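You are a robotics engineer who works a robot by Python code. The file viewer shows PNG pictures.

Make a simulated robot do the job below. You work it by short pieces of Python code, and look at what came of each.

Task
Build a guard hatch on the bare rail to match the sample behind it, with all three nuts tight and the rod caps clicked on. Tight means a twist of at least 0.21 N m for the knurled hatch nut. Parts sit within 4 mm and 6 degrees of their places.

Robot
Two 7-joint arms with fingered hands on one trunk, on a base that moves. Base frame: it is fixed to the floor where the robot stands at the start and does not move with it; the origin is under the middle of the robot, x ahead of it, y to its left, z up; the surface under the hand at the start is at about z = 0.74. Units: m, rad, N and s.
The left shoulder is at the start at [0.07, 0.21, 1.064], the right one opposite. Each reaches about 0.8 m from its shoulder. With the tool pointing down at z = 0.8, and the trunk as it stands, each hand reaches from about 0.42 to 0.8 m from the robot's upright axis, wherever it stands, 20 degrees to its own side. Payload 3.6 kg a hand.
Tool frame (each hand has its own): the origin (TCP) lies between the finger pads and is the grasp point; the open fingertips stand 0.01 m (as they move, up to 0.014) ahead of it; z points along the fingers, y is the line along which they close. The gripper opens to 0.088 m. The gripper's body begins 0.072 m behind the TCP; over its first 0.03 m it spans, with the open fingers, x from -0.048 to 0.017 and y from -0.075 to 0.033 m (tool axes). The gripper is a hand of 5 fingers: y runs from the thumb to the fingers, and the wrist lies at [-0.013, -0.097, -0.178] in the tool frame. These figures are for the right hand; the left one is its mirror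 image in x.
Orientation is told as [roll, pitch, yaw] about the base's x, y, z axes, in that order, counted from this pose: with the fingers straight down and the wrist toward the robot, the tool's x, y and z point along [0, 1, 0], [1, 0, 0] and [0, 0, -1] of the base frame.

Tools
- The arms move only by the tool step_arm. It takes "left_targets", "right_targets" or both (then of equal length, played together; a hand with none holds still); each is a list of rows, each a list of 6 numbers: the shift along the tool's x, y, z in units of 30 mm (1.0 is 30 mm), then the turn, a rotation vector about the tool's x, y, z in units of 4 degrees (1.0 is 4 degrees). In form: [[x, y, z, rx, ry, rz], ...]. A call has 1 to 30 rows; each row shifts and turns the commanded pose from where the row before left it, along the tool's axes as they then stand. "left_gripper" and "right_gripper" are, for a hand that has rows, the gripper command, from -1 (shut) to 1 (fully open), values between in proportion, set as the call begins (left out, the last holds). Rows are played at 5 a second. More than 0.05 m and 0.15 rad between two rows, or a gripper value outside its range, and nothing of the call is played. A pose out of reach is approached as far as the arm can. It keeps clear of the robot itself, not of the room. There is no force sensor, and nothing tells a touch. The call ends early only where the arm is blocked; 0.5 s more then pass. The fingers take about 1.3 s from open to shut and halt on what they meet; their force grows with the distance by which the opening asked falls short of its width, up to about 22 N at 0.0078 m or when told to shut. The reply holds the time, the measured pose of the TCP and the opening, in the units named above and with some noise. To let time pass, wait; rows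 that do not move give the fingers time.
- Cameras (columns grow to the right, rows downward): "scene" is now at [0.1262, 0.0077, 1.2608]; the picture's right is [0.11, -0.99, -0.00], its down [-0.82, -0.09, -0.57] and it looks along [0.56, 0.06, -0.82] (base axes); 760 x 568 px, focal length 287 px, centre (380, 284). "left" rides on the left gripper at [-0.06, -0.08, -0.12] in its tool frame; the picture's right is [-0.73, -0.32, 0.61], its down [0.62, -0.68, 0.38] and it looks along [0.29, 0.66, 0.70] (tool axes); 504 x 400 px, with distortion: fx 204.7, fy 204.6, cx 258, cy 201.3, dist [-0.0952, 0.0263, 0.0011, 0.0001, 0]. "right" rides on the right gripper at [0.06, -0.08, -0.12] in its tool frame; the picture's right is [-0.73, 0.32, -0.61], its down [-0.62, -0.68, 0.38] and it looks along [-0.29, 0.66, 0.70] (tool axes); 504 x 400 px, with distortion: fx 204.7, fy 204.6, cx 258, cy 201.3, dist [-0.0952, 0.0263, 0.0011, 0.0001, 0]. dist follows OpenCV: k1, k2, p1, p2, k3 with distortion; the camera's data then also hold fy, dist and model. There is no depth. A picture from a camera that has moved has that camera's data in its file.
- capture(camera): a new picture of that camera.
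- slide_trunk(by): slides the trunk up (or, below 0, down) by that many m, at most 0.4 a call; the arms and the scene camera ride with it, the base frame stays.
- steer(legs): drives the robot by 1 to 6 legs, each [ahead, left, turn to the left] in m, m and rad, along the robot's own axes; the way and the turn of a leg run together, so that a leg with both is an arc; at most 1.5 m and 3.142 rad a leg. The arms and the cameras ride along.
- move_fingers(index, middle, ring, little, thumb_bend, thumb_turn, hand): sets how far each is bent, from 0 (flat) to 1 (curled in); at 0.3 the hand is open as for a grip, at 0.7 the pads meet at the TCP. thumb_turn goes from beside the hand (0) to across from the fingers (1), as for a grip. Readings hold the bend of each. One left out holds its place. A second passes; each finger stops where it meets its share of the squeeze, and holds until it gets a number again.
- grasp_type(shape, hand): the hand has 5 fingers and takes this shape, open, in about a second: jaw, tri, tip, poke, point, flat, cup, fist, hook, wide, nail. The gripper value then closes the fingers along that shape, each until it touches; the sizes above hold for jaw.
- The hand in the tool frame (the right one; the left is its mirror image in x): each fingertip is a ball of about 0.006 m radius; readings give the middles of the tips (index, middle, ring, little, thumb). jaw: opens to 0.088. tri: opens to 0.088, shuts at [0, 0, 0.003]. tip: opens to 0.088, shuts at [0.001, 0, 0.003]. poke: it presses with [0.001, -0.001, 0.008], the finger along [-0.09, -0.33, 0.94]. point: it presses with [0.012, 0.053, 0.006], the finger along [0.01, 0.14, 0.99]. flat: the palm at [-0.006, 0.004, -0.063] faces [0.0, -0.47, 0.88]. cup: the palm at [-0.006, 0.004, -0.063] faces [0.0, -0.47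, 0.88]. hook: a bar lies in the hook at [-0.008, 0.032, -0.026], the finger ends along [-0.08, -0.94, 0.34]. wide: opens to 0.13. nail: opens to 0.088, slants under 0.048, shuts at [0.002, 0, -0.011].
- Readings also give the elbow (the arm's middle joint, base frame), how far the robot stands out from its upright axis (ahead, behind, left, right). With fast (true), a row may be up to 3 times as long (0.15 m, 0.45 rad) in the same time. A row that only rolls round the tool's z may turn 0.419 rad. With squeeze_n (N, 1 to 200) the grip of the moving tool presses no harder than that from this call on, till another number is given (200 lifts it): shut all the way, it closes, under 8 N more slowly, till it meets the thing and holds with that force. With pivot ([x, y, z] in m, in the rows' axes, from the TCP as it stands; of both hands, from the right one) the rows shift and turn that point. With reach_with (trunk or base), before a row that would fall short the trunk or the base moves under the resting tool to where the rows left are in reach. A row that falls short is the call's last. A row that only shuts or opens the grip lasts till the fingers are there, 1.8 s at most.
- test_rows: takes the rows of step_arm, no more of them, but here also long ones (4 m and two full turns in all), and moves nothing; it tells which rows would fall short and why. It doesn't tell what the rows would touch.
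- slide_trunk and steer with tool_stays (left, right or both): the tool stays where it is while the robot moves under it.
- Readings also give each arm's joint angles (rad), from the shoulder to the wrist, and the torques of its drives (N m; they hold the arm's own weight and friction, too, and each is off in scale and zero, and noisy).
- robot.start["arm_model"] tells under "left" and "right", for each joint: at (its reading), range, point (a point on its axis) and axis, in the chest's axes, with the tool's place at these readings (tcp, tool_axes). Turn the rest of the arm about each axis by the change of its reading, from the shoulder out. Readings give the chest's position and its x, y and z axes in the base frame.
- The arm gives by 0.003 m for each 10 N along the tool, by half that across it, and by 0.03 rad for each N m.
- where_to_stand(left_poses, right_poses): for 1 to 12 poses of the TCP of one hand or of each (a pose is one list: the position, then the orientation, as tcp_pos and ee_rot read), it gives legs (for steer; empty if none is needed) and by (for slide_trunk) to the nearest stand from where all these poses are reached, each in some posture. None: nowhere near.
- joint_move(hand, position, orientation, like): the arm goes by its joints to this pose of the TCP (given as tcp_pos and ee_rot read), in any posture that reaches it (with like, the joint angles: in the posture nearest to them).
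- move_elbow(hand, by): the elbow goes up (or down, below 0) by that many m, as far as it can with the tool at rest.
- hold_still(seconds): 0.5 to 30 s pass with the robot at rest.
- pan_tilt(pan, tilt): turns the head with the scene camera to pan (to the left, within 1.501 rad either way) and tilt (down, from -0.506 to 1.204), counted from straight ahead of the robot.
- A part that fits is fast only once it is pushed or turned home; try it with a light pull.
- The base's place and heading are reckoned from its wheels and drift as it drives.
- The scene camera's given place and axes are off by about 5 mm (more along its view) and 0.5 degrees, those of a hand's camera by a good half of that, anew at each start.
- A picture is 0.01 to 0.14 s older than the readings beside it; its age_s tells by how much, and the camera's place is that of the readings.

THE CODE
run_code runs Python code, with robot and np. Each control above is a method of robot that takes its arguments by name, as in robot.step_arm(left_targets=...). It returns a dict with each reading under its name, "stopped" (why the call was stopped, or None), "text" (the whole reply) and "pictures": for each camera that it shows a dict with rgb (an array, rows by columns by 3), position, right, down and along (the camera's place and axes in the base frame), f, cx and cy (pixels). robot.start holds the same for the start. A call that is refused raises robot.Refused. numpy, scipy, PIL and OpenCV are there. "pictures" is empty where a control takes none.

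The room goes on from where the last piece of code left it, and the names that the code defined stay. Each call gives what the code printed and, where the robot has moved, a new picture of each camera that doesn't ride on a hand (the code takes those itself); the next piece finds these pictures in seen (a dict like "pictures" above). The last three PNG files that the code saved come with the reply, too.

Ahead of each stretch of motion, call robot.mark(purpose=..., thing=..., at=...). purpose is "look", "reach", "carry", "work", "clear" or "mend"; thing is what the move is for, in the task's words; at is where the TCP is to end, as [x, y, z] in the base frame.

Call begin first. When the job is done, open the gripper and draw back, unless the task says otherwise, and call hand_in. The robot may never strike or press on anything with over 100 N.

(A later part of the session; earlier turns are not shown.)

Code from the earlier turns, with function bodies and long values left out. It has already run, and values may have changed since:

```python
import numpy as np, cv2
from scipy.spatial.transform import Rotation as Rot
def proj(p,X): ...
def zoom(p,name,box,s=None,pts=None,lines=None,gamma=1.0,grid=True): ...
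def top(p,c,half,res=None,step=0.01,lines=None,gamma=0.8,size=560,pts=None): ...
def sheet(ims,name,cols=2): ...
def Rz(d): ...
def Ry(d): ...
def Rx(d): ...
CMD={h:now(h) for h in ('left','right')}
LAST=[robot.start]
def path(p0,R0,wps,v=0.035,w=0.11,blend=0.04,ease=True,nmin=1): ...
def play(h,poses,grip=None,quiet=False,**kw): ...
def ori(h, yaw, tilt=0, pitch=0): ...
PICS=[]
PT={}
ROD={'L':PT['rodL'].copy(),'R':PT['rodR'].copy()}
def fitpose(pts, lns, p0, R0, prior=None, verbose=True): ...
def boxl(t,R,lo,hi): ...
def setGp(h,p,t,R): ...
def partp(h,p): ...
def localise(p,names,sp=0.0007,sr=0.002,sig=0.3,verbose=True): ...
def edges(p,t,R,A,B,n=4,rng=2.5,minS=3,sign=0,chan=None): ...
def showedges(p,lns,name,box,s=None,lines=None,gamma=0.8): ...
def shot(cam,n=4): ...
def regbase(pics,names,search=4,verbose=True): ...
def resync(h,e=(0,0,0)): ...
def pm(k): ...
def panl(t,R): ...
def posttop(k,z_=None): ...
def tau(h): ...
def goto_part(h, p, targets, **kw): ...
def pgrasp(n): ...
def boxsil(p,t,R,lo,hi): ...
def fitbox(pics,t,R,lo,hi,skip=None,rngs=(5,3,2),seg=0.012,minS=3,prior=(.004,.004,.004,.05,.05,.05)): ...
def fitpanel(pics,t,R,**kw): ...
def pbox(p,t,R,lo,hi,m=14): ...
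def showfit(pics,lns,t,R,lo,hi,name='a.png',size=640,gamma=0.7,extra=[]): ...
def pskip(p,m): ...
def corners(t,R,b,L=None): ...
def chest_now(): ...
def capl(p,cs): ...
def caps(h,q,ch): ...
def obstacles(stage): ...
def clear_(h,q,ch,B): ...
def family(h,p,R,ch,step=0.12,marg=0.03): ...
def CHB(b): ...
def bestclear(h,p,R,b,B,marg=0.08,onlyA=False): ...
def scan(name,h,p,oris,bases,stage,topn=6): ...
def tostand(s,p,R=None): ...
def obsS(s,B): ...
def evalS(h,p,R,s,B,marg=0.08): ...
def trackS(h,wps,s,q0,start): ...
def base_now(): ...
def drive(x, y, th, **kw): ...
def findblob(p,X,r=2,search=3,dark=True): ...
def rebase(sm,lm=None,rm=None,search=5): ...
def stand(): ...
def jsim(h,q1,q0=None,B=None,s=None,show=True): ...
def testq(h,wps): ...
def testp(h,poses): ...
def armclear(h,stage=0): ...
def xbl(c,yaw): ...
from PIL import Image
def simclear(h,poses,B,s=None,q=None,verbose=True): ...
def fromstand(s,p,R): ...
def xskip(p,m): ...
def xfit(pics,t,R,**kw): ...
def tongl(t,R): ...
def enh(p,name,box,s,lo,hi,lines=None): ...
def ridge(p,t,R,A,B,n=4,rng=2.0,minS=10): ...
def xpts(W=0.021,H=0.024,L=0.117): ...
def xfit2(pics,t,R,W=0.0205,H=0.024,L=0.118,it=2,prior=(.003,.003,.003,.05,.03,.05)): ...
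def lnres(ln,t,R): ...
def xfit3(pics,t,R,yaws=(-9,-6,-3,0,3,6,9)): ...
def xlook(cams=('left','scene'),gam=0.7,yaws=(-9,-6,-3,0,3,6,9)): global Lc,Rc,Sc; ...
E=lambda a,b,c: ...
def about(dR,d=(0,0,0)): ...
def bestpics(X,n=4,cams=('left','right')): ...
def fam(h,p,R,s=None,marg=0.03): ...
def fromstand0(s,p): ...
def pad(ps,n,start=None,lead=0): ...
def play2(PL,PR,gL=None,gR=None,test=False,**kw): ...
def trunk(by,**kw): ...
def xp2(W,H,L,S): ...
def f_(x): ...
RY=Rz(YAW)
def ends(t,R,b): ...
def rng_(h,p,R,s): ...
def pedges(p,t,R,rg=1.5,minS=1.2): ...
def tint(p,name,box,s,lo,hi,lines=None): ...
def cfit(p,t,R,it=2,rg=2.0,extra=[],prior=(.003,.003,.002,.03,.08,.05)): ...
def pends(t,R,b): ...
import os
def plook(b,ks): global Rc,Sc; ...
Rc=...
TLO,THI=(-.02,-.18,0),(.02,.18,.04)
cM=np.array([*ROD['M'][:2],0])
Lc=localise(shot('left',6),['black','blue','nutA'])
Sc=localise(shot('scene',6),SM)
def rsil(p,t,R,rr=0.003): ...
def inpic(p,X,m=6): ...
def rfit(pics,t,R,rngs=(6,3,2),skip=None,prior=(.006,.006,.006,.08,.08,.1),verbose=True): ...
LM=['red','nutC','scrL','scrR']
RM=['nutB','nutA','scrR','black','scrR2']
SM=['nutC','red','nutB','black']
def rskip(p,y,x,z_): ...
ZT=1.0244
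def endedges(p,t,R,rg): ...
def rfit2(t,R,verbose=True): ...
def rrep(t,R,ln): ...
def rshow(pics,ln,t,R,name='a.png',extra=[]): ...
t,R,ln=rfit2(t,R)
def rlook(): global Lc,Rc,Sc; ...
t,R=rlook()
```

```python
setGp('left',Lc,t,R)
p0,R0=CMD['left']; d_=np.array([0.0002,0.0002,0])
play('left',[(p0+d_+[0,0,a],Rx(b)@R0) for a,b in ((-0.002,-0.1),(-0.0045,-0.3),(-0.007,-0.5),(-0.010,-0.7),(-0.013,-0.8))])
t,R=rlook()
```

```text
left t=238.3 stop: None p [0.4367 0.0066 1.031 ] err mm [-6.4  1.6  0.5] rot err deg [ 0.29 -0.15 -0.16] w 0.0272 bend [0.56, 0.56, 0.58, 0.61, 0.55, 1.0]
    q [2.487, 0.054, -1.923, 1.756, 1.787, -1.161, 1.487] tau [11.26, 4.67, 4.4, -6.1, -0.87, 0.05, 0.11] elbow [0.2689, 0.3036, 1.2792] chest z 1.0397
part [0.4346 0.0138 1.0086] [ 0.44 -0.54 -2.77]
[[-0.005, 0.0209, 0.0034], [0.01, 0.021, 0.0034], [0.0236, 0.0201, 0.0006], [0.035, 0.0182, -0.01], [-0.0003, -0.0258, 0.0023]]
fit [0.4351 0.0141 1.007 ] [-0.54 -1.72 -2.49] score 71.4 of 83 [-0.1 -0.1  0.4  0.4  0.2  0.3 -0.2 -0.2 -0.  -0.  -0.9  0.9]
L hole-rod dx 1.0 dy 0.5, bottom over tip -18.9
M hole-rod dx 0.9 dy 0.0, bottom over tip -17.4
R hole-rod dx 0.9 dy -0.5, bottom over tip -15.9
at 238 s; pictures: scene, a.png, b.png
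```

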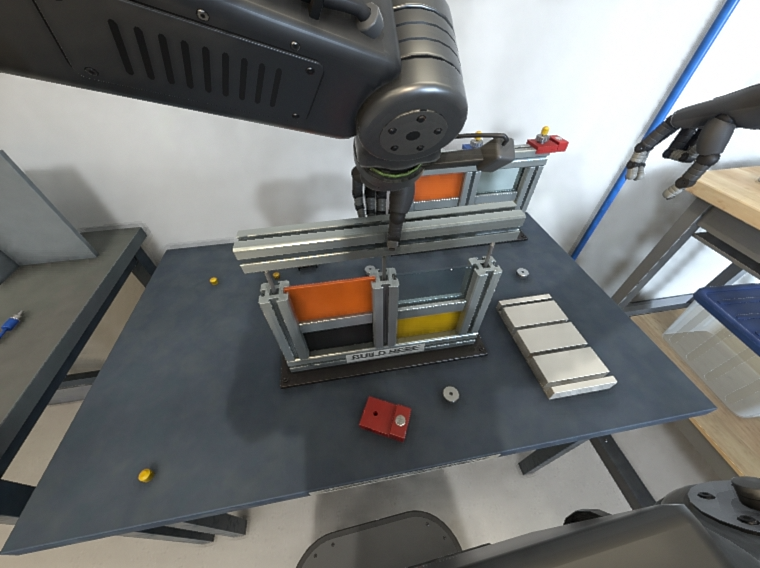

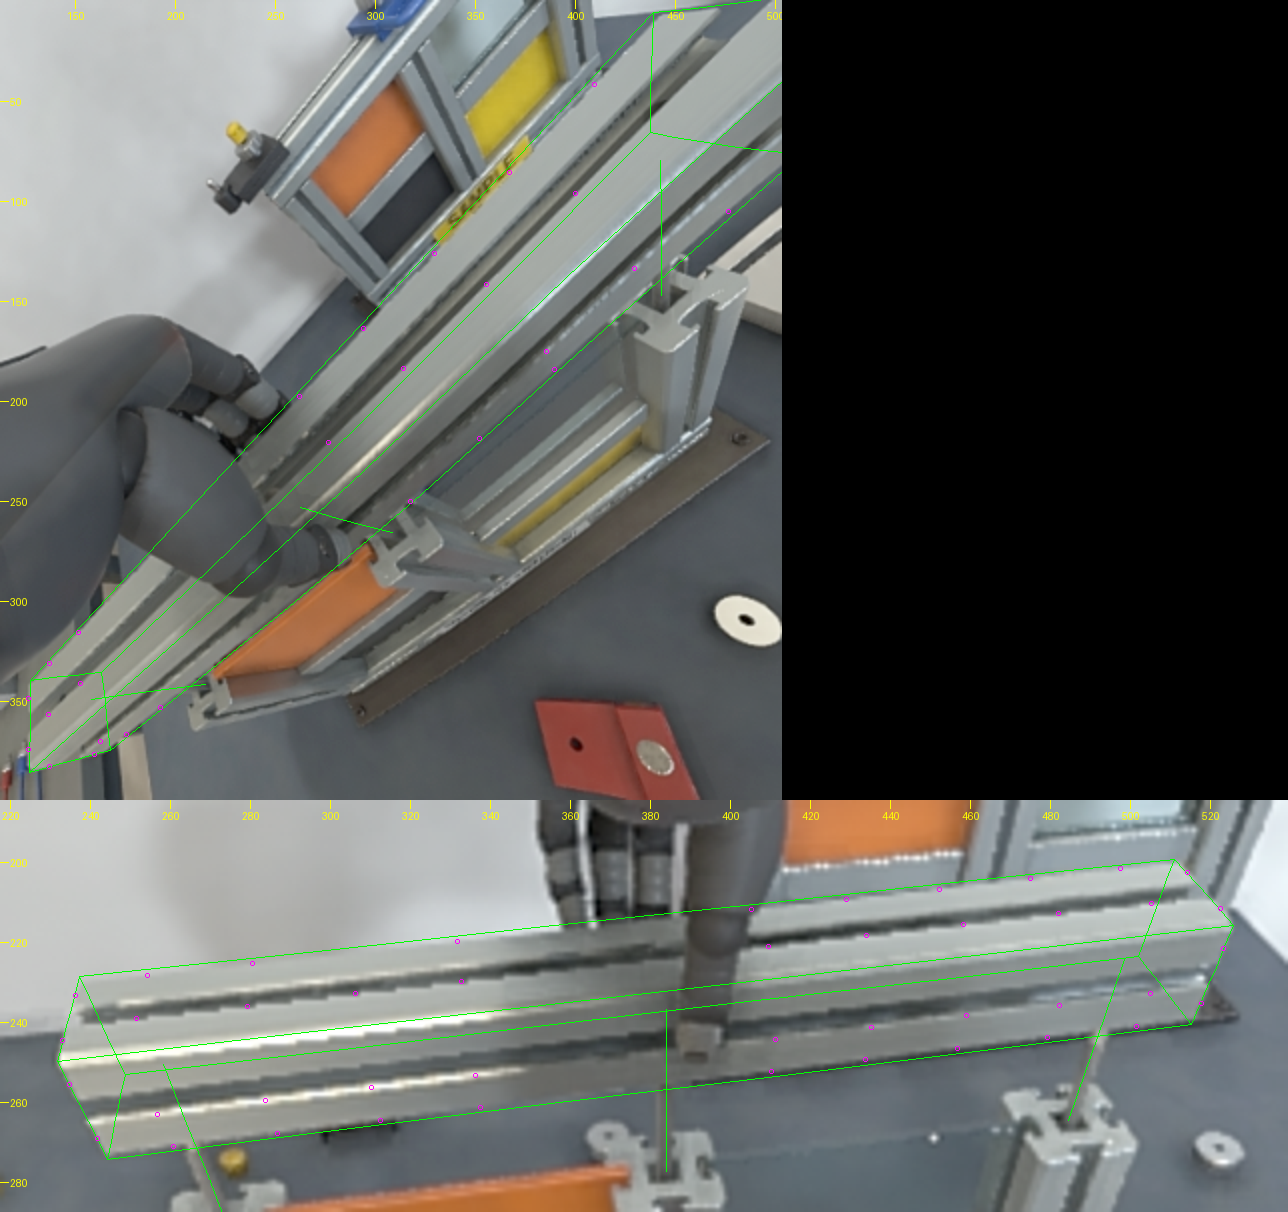

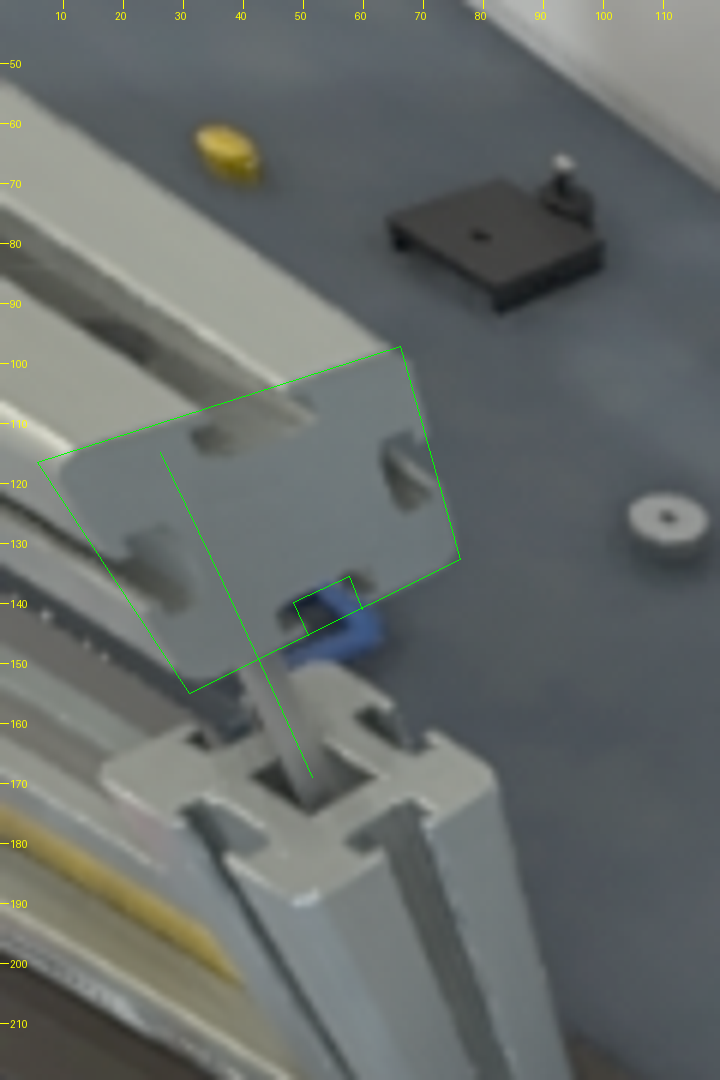

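```python
p0,R0=CMD['left']; dz=1.0075-0.950; d_=np.array([-0.0005,0,0]); R1=Ry(0.7)@Rx(0.2)@R0
poses=path(p0,R0,[(p0+d_-[0,0,dz-0.010],R1)],v=0.010)+[(p0+d_-[0,0,dz-a],R1) for a in (0.006,0.003,0.0,-0.002)]
tp=testp('left',poses); print(tp)
if 'every row' in tp:
    play('left',poses); t,R=rlook()
```

```text
every row is in reach
left t=240.7 stop: None p [0.4353 0.0066 0.9716] err mm [-7.3  1.7  0.6] rot err deg [ 0.04 -0.24 -0.21] w 0.0272 bend [0.56, 0.57, 0.58, 0.61, 0.55, 1.0]
    q [2.436, 0.012, -2.004, 1.838, 1.686, -1.063, 1.621] tau [9.95, 3.78, 3.49, -4.76, -0.38, -0.15, 0.01] elbow [0.281, 0.2905, 1.2663] chest z 1.0396
part [0.4329 0.0136 0.9494] [ 0.27  0.12 -3.04]
[[-0.005, 0.0209, 0.0034], [0.01, 0.021, 0.0034], [0.0236, 0.0201, 0.0006], [0.0344, 0.0182, -0.011], [-0.0003, -0.0258, 0.0023]]
fit [0.433  0.0142 0.9498] [-0.24  0.56 -2.35] score 54.7 of 74 [ 0.   0.1  0.1 -0.1 -0.1  0.6  0.7  0.6  0.7 -0.9  0.2 -1.3]
L hole-rod dx -1.5 dy 0.5, bottom over tip -75.3
M hole-rod dx -1.1 dy -0.0, bottom over tip -74.6
R hole-rod dx -0.7 dy -0.5, bottom over tip -74.0
at 241 s; pictures: scene, a.png, b.png
```

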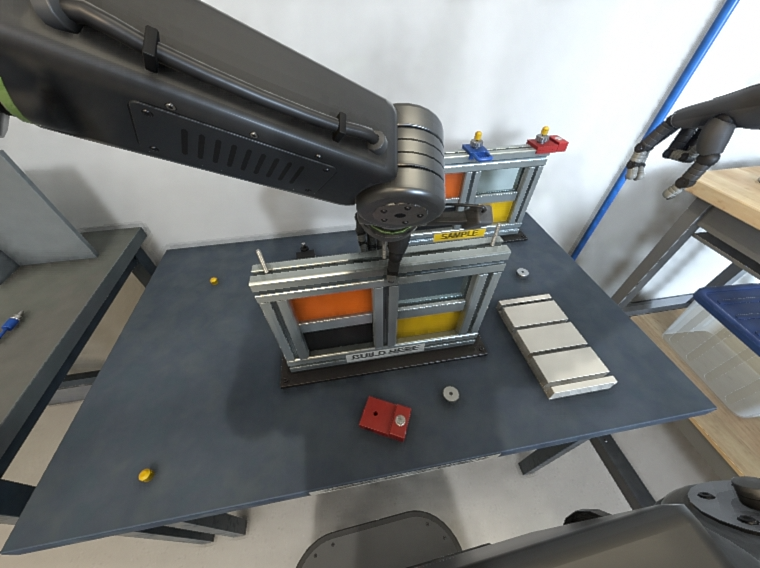

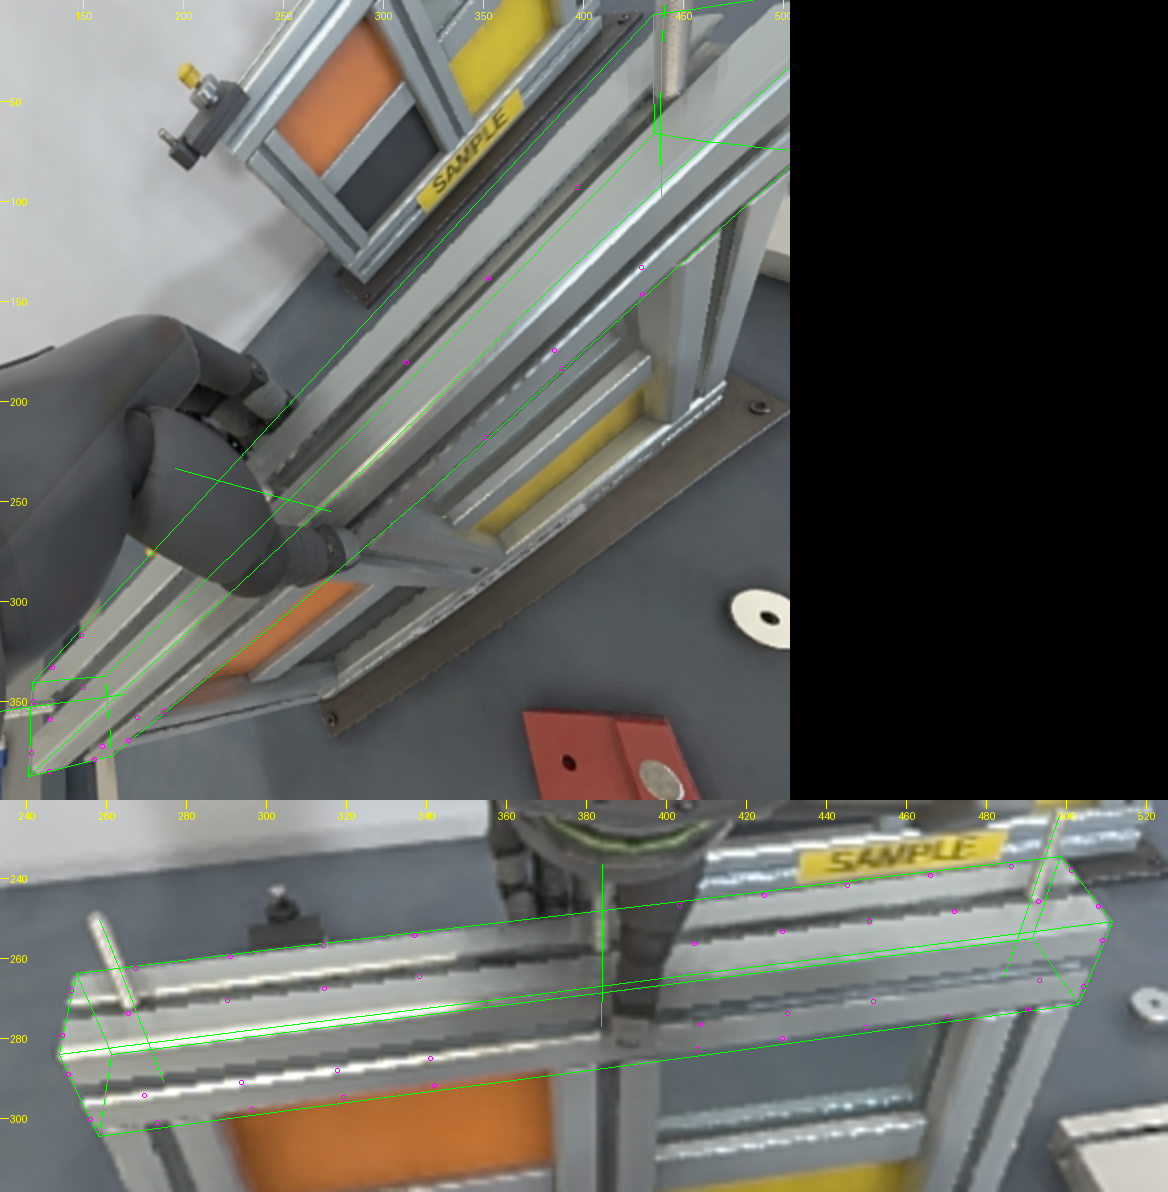

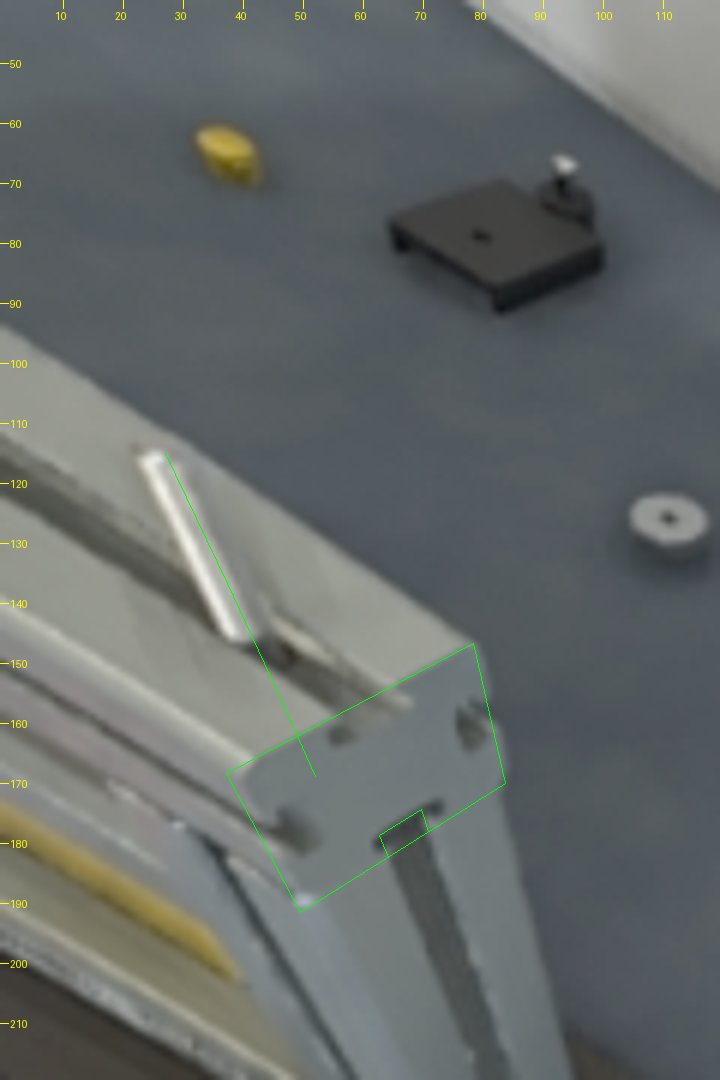

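```python
def vispics(name,n=6,minz=0):
    X=PT[name]; o=[]
    for i,p in enumerate(PICS):
        d=X-p['position']
        if d@p['along']<=0.02: continue
        q=proj(p,X)[0]; h_,w_=p['rgb'].shape[:2]
        if not (30<q[0]<w_-30 and 30<q[1]<h_-30): continue
        uv=np.array(findblob(p,X,search=2,dark=True))
        if np.linalg.norm(uv-q)<1.5: o.append((round(float(np.linalg.norm(d))/p['f']*1000,2),i,p['cam'],np.round(p['position'],2).tolist()))
    return sorted(o)[:n]
for nm in ('red','blue','black'):
    print(nm,vispics(nm,8))
```

```text
red [(1.58, 117, 'left', [0.37, 0.03, 1.07]), (1.65, 146, 'right', [0.37, -0.0, 1.09]), (1.7, 144, 'right', [0.37, -0.01, 1.09]), (1.75, 142, 'right', [0.37, -0.01, 1.1]), (1.82, 138, 'scene', [0.14, 0.08, 1.25]), (1.82, 141, 'scene', [0.14, 0.08, 1.25]), (1.82, 143, 'scene', [0.14, 0.08, 1.25]), (1.82, 145, 'scene', [0.14, 0.08, 1.25])]
blue [(1.44, 129, 'left', [0.36, 0.03, 0.98]), (1.47, 79, 'right', [0.35, 0.15, 0.98]), (2.0, 137, 'right', [0.39, -0.02, 1.12]), (2.0, 140, 'right', [0.39, -0.02, 1.12]), (2.1, 164, 'right', [0.35, -0.0, 1.13]), (2.14, 162, 'right', [0.36, -0.01, 1.15]), (2.16, 64, 'right', [0.35, -0.2, 1.05]), (2.18, 45, 'right', [0.35, -0.18, 1.06])]
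black [(1.36, 183, 'left', [0.52, 0.26, 0.91]), (1.54, 100, 'left', [0.61, 0.32, 0.99]), (2.12, 80, 'right', [0.35, 0.15, 0.96]), (2.12, 82, 'right', [0.35, 0.15, 0.96]), (2.15, 79, 'right', [0.35, 0.15, 0.98]), (2.21, 129, 'left', [0.36, 0.03, 0.98]), (2.23, 127, 'left', [0.36, 0.03, 0.99]), (2.34, 178, 'right', [0.36, 0.15, 1.06])]
at 241 s; pictures: none, as the robot has not moved
```

```python
print(len(PICS))
for nm in ('red','blue','black'): print(nm,[(a[0],a[1],a[2],a[4]) for a in bestpics(PT[nm],8)])
def rawcrop(p,X,half=0.06,size=520,gamma=0.7):
    q=proj(p,X)[0]; r_=half*p['f']/np.linalg.norm(X-p['position']); b=(q[0]-r_,q[1]-r_,q[0]+r_,q[1]+r_)
    zoom(p,'tmp.png',b,max(1,int(size/(2*r_))),gamma=gamma); im=Image.open('tmp.png').copy(); os.remove('tmp.png'); return im
ZF=0.7575
def views(nm,idx,name,off=(0,0,0),gamma=0.7,lines=None):
    c=np.r_[PT[nm][:2],ZF]+off
    sheet([top(PICS[i],c,0.06,size=480,gamma=gamma,lines=lines) for i in idx],name,3)
views('red',[len(PICS)-3,117,146,len(PICS)-2,131 if False else 129,79],'a.png',(-0.008,-0.012,0))
views('blue',[a[1] for a in bestpics(PT['blue'],3)]+[129,79,45],'b.png',(0,-0.02,0))
views('black',[a[1] for a in bestpics(PT['black'],5)]+[100],'c.png',(0.015,0,0),gamma=0.5)
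```

```text
206
red [(0.335, 112, 'left', [0.36, 0.04, 1.09]), (0.348, 144, 'right', [0.37, -0.01, 1.09]), (0.359, 142, 'right', [0.37, -0.01, 1.1]), (0.382, 137, 'right', [0.39, -0.02, 1.12]), (0.382, 140, 'right', [0.39, -0.02, 1.12]), (0.384, 64, 'right', [0.35, -0.2, 1.05]), (0.39, 45, 'right', [0.35, -0.18, 1.06]), (0.395, 46, 'right', [0.35, -0.18, 1.07])]
blue [(0.292, 80, 'right', [0.35, 0.15, 0.96]), (0.292, 82, 'right', [0.35, 0.15, 0.96]), (0.295, 129, 'left', [0.36, 0.03, 0.98]), (0.301, 79, 'right', [0.35, 0.15, 0.98]), (0.302, 127, 'left', [0.36, 0.03, 0.99]), (0.305, 93, 'right', [0.34, -0.02, 0.96]), (0.311, 148, 'right', [0.37, -0.0, 1.0]), (0.312, 92, 'right', [0.34, -0.02, 0.97])]
black [(0.264, 181, 'left', [0.52, 0.26, 0.88]), (0.279, 183, 'left', [0.52, 0.26, 0.91]), (0.314, 100, 'left', [0.61, 0.32, 0.99]), (0.433, 80, 'right', [0.35, 0.15, 0.96]), (0.433, 82, 'right', [0.35, 0.15, 0.96]), (0.439, 79, 'right', [0.35, 0.15, 0.98]), (0.452, 129, 'left', [0.36, 0.03, 0.98]), (0.456, 127, 'left', [0.36, 0.03, 0.99])]
at 241 s; pictures: a.png, b.png, c.png
```

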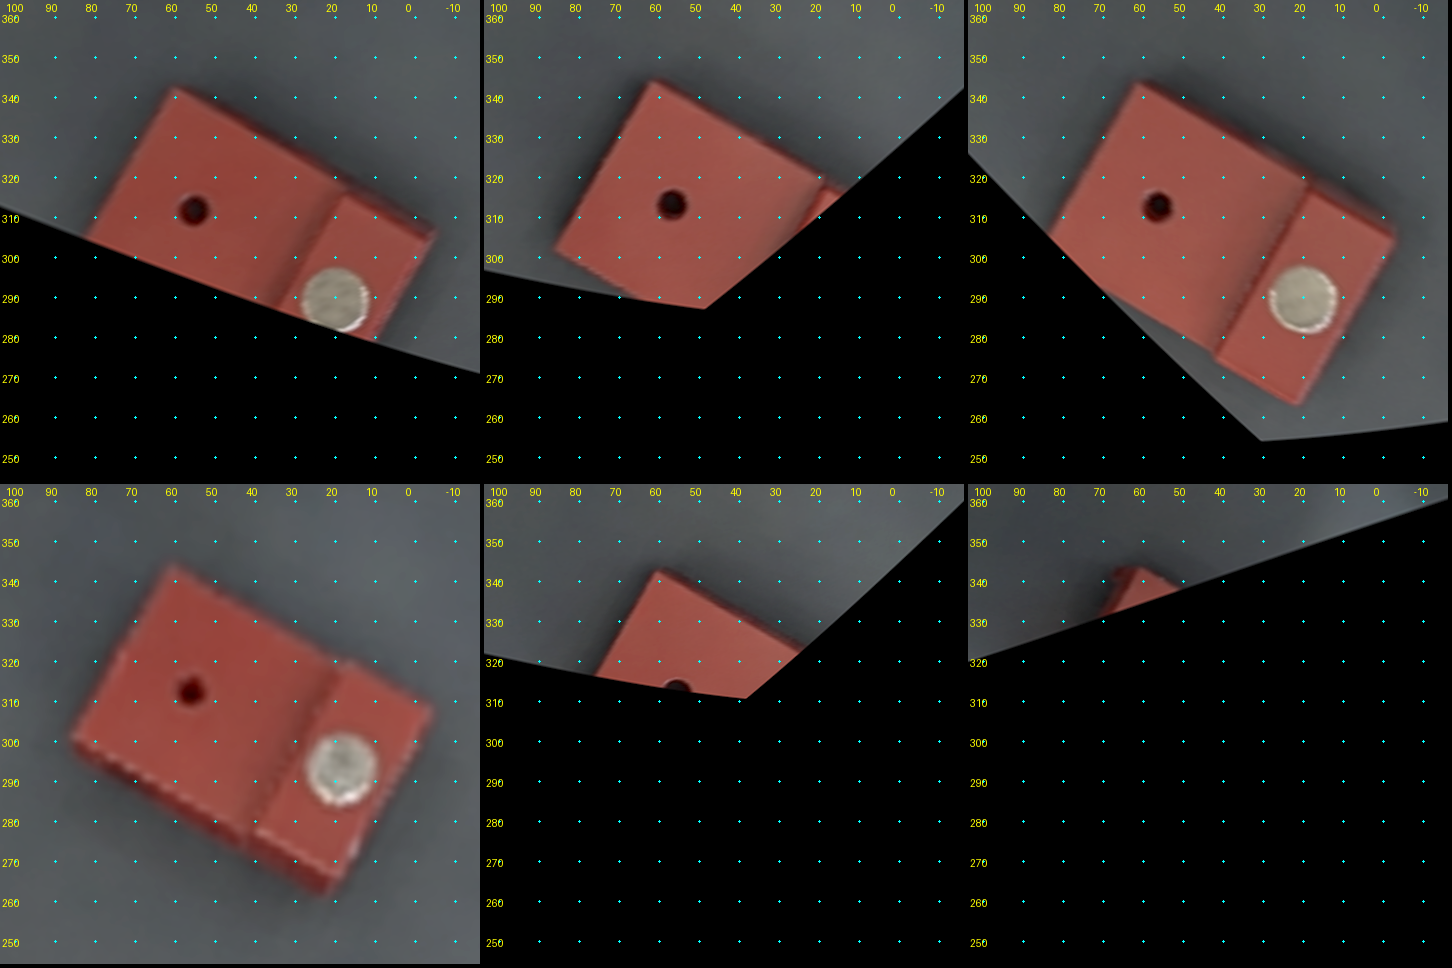

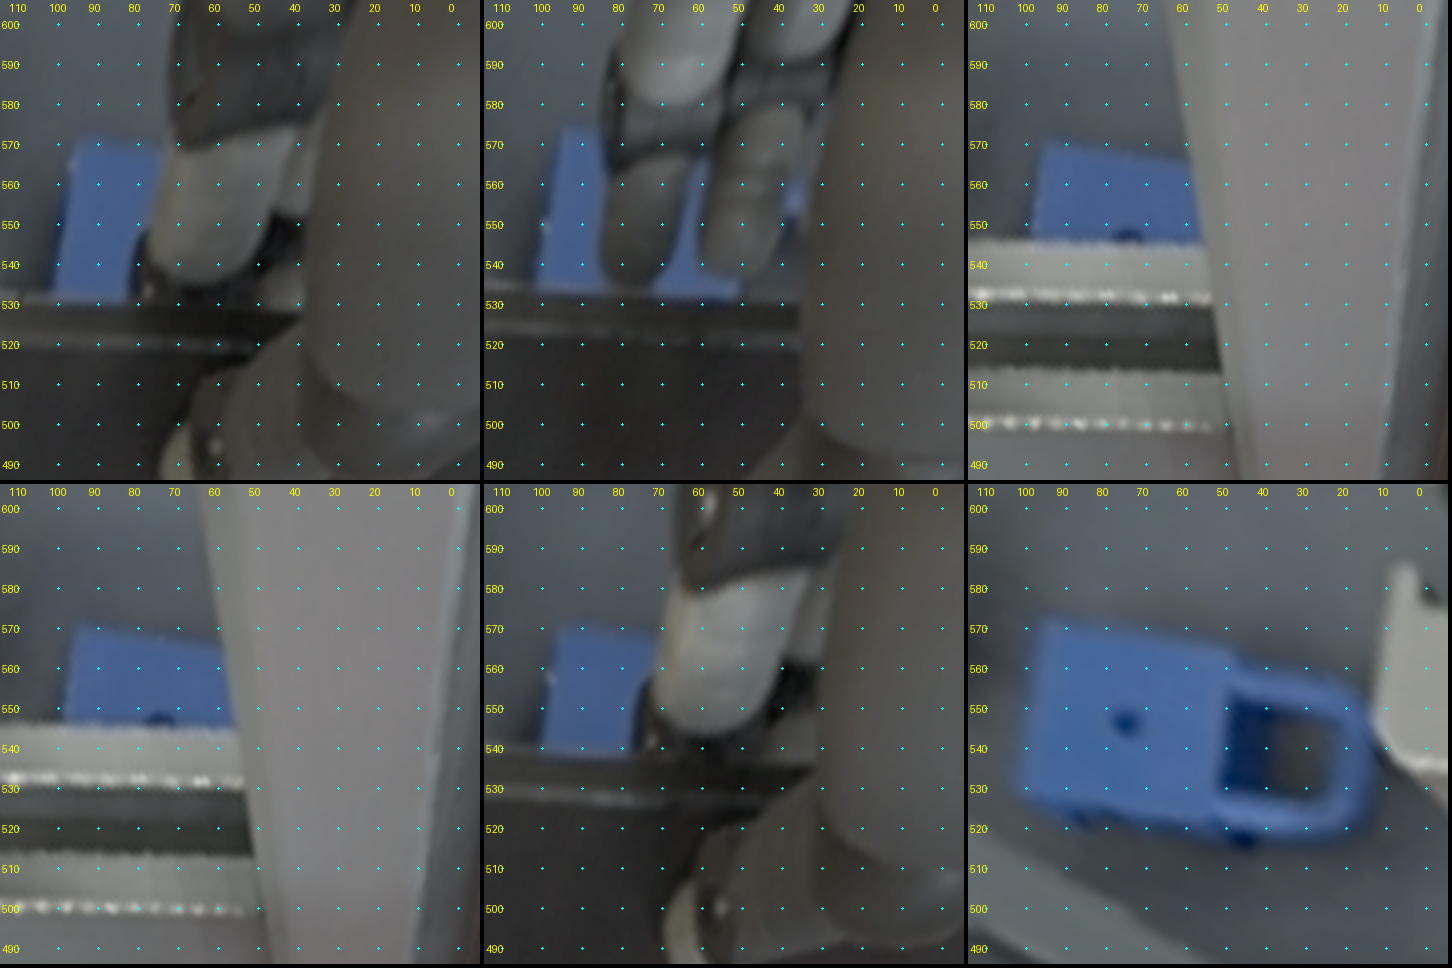

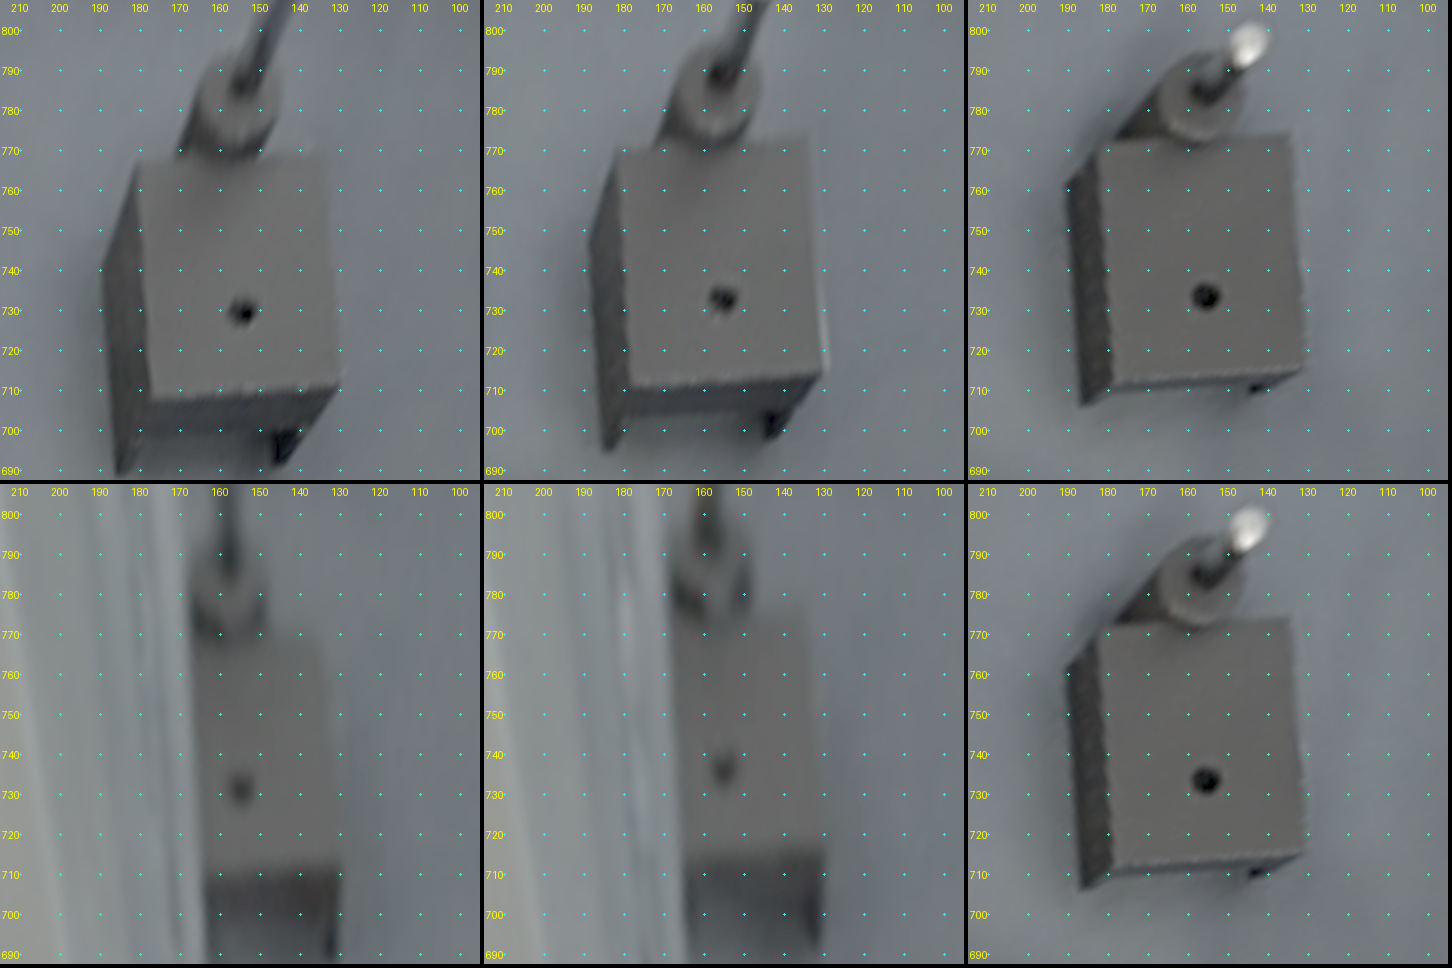

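```python
idx=[i for i,p in enumerate(PICS) if p['cam']=='right' and p['position'][0]>0.48 and p['position'][2]<0.97]; print(idx)
views('blue',[idx[0],idx[0]+0 if len(idx)<2 else idx[1],len(PICS)-1,[i for i,p in enumerate(PICS) if p['cam']=='left' and abs(p['position'][1]-0.17)<0.03 and p['position'][2]>1.15][-1],112,137],'a.png',(0,-0.02,0))
p=PICS[idx[0]]; zoom(p,'b.png',(0,30,120,170),8,gamma=0.7)
X=np.array([0.754,-0.268,1.0]); print(bestpics(X,4))
ims=[rawcrop(PICS[35],np.array([0.761,-0.108,1.005]),0.06,600),rawcrop(PICS[35],X,0.06,600),rawcrop(Rc,np.array([0.761,-0.108,1.005]),0.06,600),rawcrop(Rc,X,0.06,600)]
sheet(ims,'c.png',2)
```

```text
[132, 135, 136]
[(0.201, 35, 'right', [231.0, 89.0], [0.57, -0.33, 1.06]), (0.414, 55, 'right', [419.0, 81.0], [0.35, -0.2, 1.07]), (0.415, 49, 'right', [412.0, 74.0], [0.35, -0.19, 1.07]), (0.415, 52, 'right', [416.0, 79.0], [0.35, -0.19, 1.07])]
at 241 s; pictures: a.png, b.png, c.png
```

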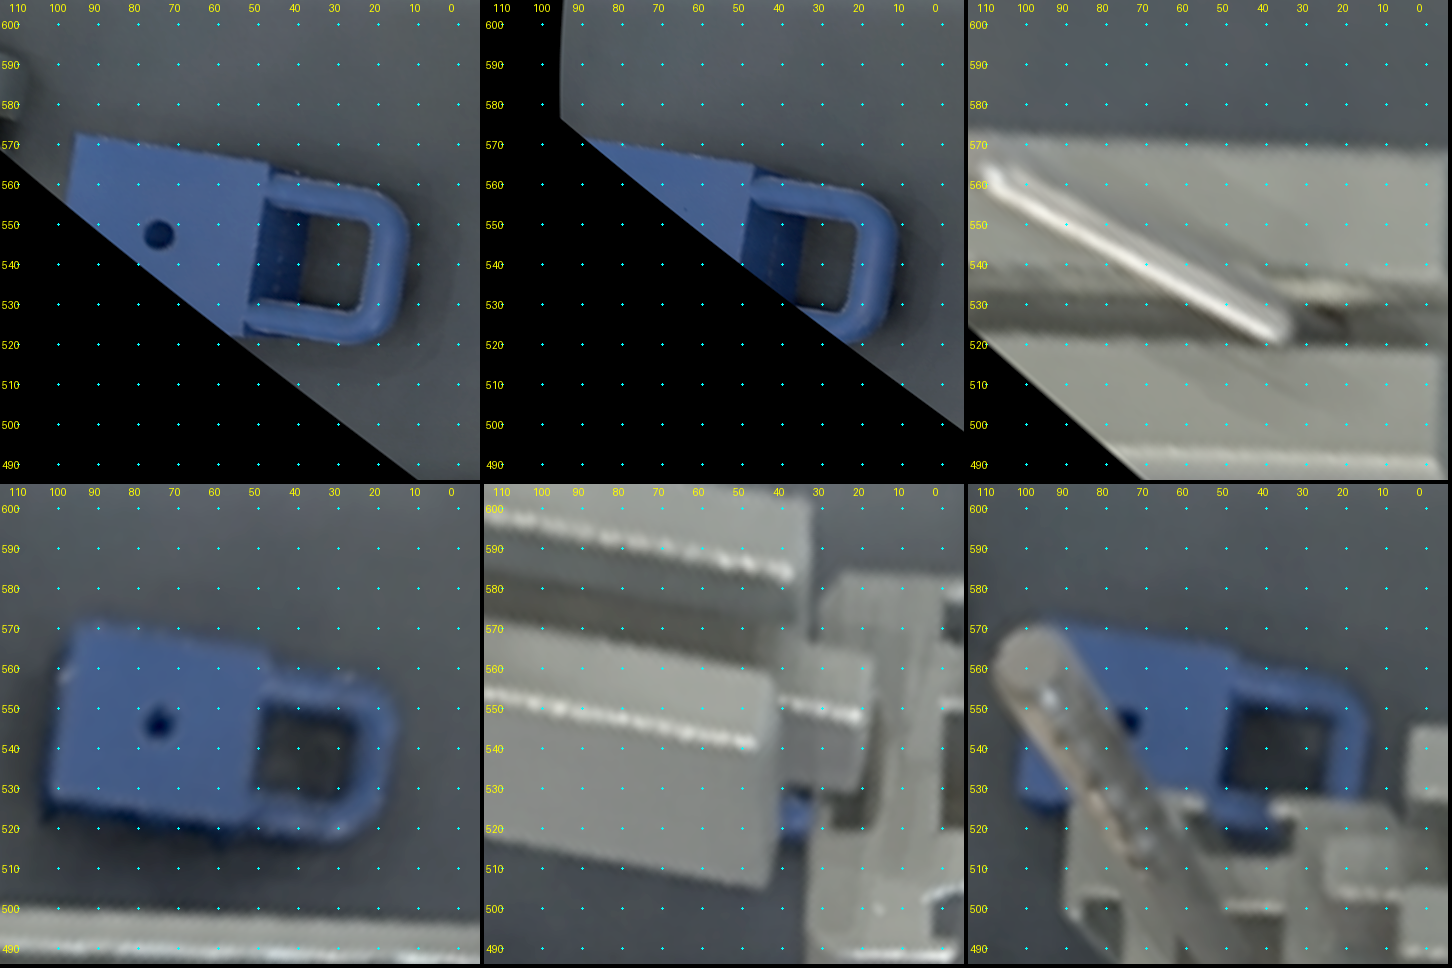

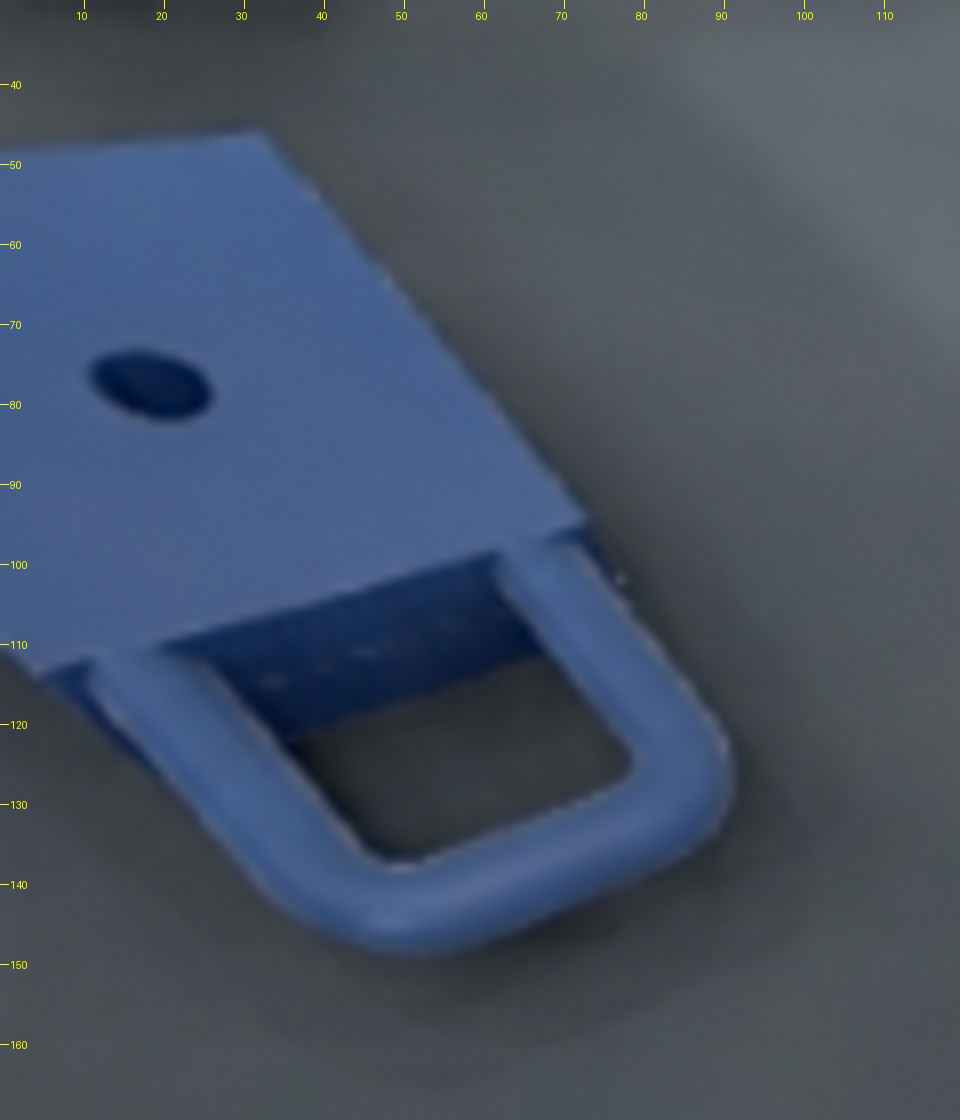

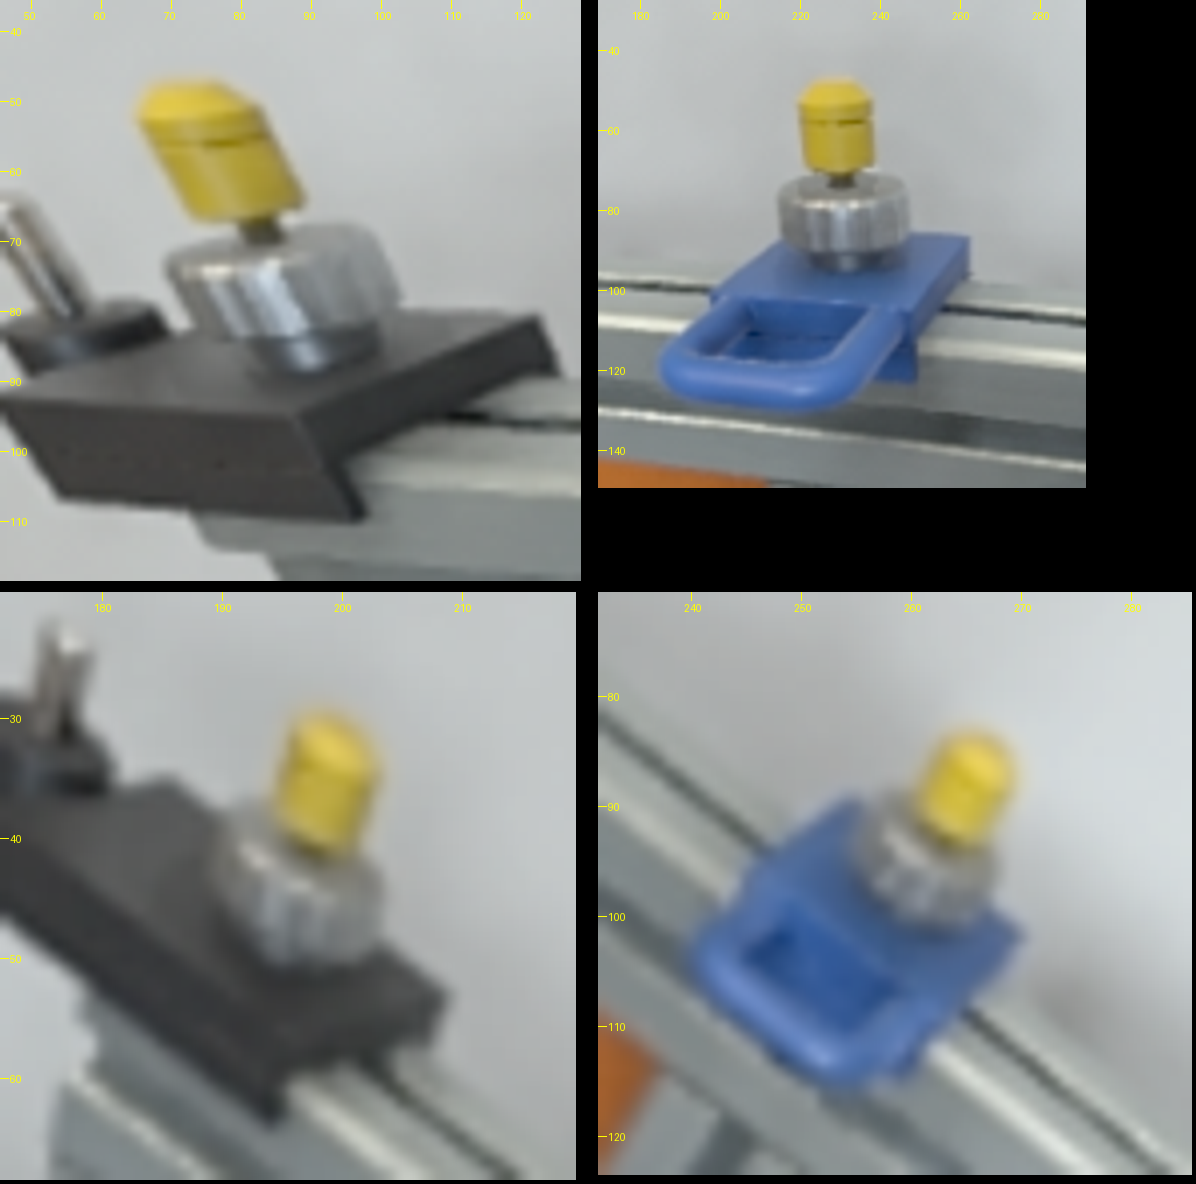

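```python
import time
B2=[b for b in obstacles(2) if b[0]!='table']
hB=np.array([0.5465,0.0748,0.753])
t_=time.time()
for st in [(0.0,0.1,0,-0.02),(0.05,0.1,0,-0.02),(0.05,0.22,0,-0.02),(0.04,0.22,-20,-0.02),(0.04,0.22,-20,0.08),(0.04,0.3,-30,0.08),(0.04,0.12,-20,0.08)]:
    print(st)
    for tl in (0,15):
        print('   pick',tl,evalS('left',hB,ori('left',-98,tl),st,B2))
for st in [(0.04,0.22,-20,0.08),(0.04,0.22,-20,0.2),(0.04,0.22,-20,0.3),(0.04,0.1,-20,0.2),(0.04,0.1,0,0.2),(0.04,0.0,0,0.2)]:
    print(st)
    for tl in (0,15):
        print('   place',tl,evalS('left',cM+[0,0,0.995],ori('left',-182.5,tl),st,B2[6:]))
print(time.time()-t_)
```

```text
(0.0, 0.1, 0, -0.02)
   pick 0 ('clear 8..14 fore/top', 'marg 0.55', array([ 1.54,  0.25, -1.93,  1.15, -0.81,  0.86,  1.97]), '25/26')
   pick 15 ('clear 6..21 fore/top', 'marg 0.24', array([ 1.59, -0.01, -2.33,  0.72, -0.18,  1.17,  1.76]), '12/13')
(0.05, 0.1, 0, -0.02)
   pick 0 ('clear 14..14 cam/postL', 'marg 0.64', array([ 1.53,  0.38, -1.88,  1.44,  2.12, -0.77, -0.94]), '29/29')
   pick 15 ('clear 41..49 fore/top', 'marg 0.43', array([ 1.59,  0.22, -2.05,  1.15, -0.57,  0.99,  2.01]), '20/20')
(0.05, 0.22, 0, -0.02)
   pick 0 ('clear 14..14 cam/postL', 'marg 0.45', array([ 1.34,  0.04, -1.6 ,  1.14, -1.33,  0.93,  2.37]), '30/30')
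   pick 15 ('clear 39..49 fore/top', 'marg 0.27', array([ 1.41, -0.13, -1.77,  0.75,  2.3 , -1.12, -0.98]), '20/20')
(0.04, 0.22, -20, -0.02)
   pick 0 ('clear 14..14 cam/postL', 'marg 0.71', array([ 1.51,  0.57, -1.85,  1.55,  1.88, -0.68, -0.57]), '33/33')
   pick 15 ('clear 49..49 cam/postL', 'marg 0.56', array([ 1.53,  0.47, -1.93,  1.3 , -0.79,  0.85,  2.31]), '27/27')
(0.04, 0.22, -20, 0.08)
   pick 0 ('clear 14..14 cam/postL', 'marg 0.79', array([ 1.25,  0.5 , -1.77,  1.36,  1.79, -0.62, -0.72]), '38/38')
   pick 15 ('clear 48..49 cam/postL', 'marg 0.61', array([ 1.32,  0.37, -1.93,  1.07, -0.76,  0.8 ,  2.11]), '29/29')
(0.04, 0.3, -30, 0.08)
   pick 0 ('clear 14..14 cam/postL', 'marg 0.79', array([ 1.26,  0.52, -1.78,  1.33,  1.73, -0.57, -0.55]), '41/41')
   pick 15 ('clear 48..49 cam/postL', 'marg 0.66', array([ 1.31,  0.41, -1.9 ,  1.04, -0.78,  0.74,  2.21]), '33/33')
(0.04, 0.12, -20, 0.08)
   pick 0 ('clear 14..14 cam/postL', 'marg 0.79', array([ 1.23,  0.79, -1.77,  1.56,  1.84, -0.62, -0.85]), '39/39')
   pick 15 ('clear 49..49 cam/postL', 'marg 0.59', array([ 1.29,  0.67, -1.87,  1.31, -0.86,  0.83,  2.07]), '28/28')
(0.04, 0.22, -20, 0.08)
   place 0 None
   place 15 None
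(0.04, 0.22, -20, 0.2)
   place 0 ('clear 39..39 palm/top', 'marg 0.11', array([ 1.81, -0.13, -2.36,  1.11, -0.27,  1.3 ,  0.98]), '4/4')
   place 15 None
(0.04, 0.22, -20, 0.3)
   place 0 ('clear 39..39 palm/top', 'marg 0.15', array([ 1.54, -0.19, -2.41,  0.9 , -0.36,  1.26,  0.9 ]), '5/5')
   place 15 None
(0.04, 0.1, -20, 0.2)
   place 0 ('clear 39..39 palm/top', 'marg 0.24', array([ 1.87,  0.28, -2.3 ,  1.61, -0.54,  1.17,  1.06]), '10/10')
   place 15 ('clear 32..32 palm/top', 'marg 0.10', array([ 1.92,  0.04, -2.47,  1.45, -0.37,  1.31,  1.09]), '2/2')
(0.04, 0.1, 0, 0.2)
   place 0 None
   place 15 None
(0.04, 0.0, 0, 0.2)
   place 0 ('clear 39..39 palm/top', 'marg 0.15', array([ 1.94, -0.01, -2.42,  1.49, -0.39,  1.26,  0.74]), '5/5')
   place 15 None
3.2734079360961914
at 241 s; pictures: none, as the robot has not moved
```

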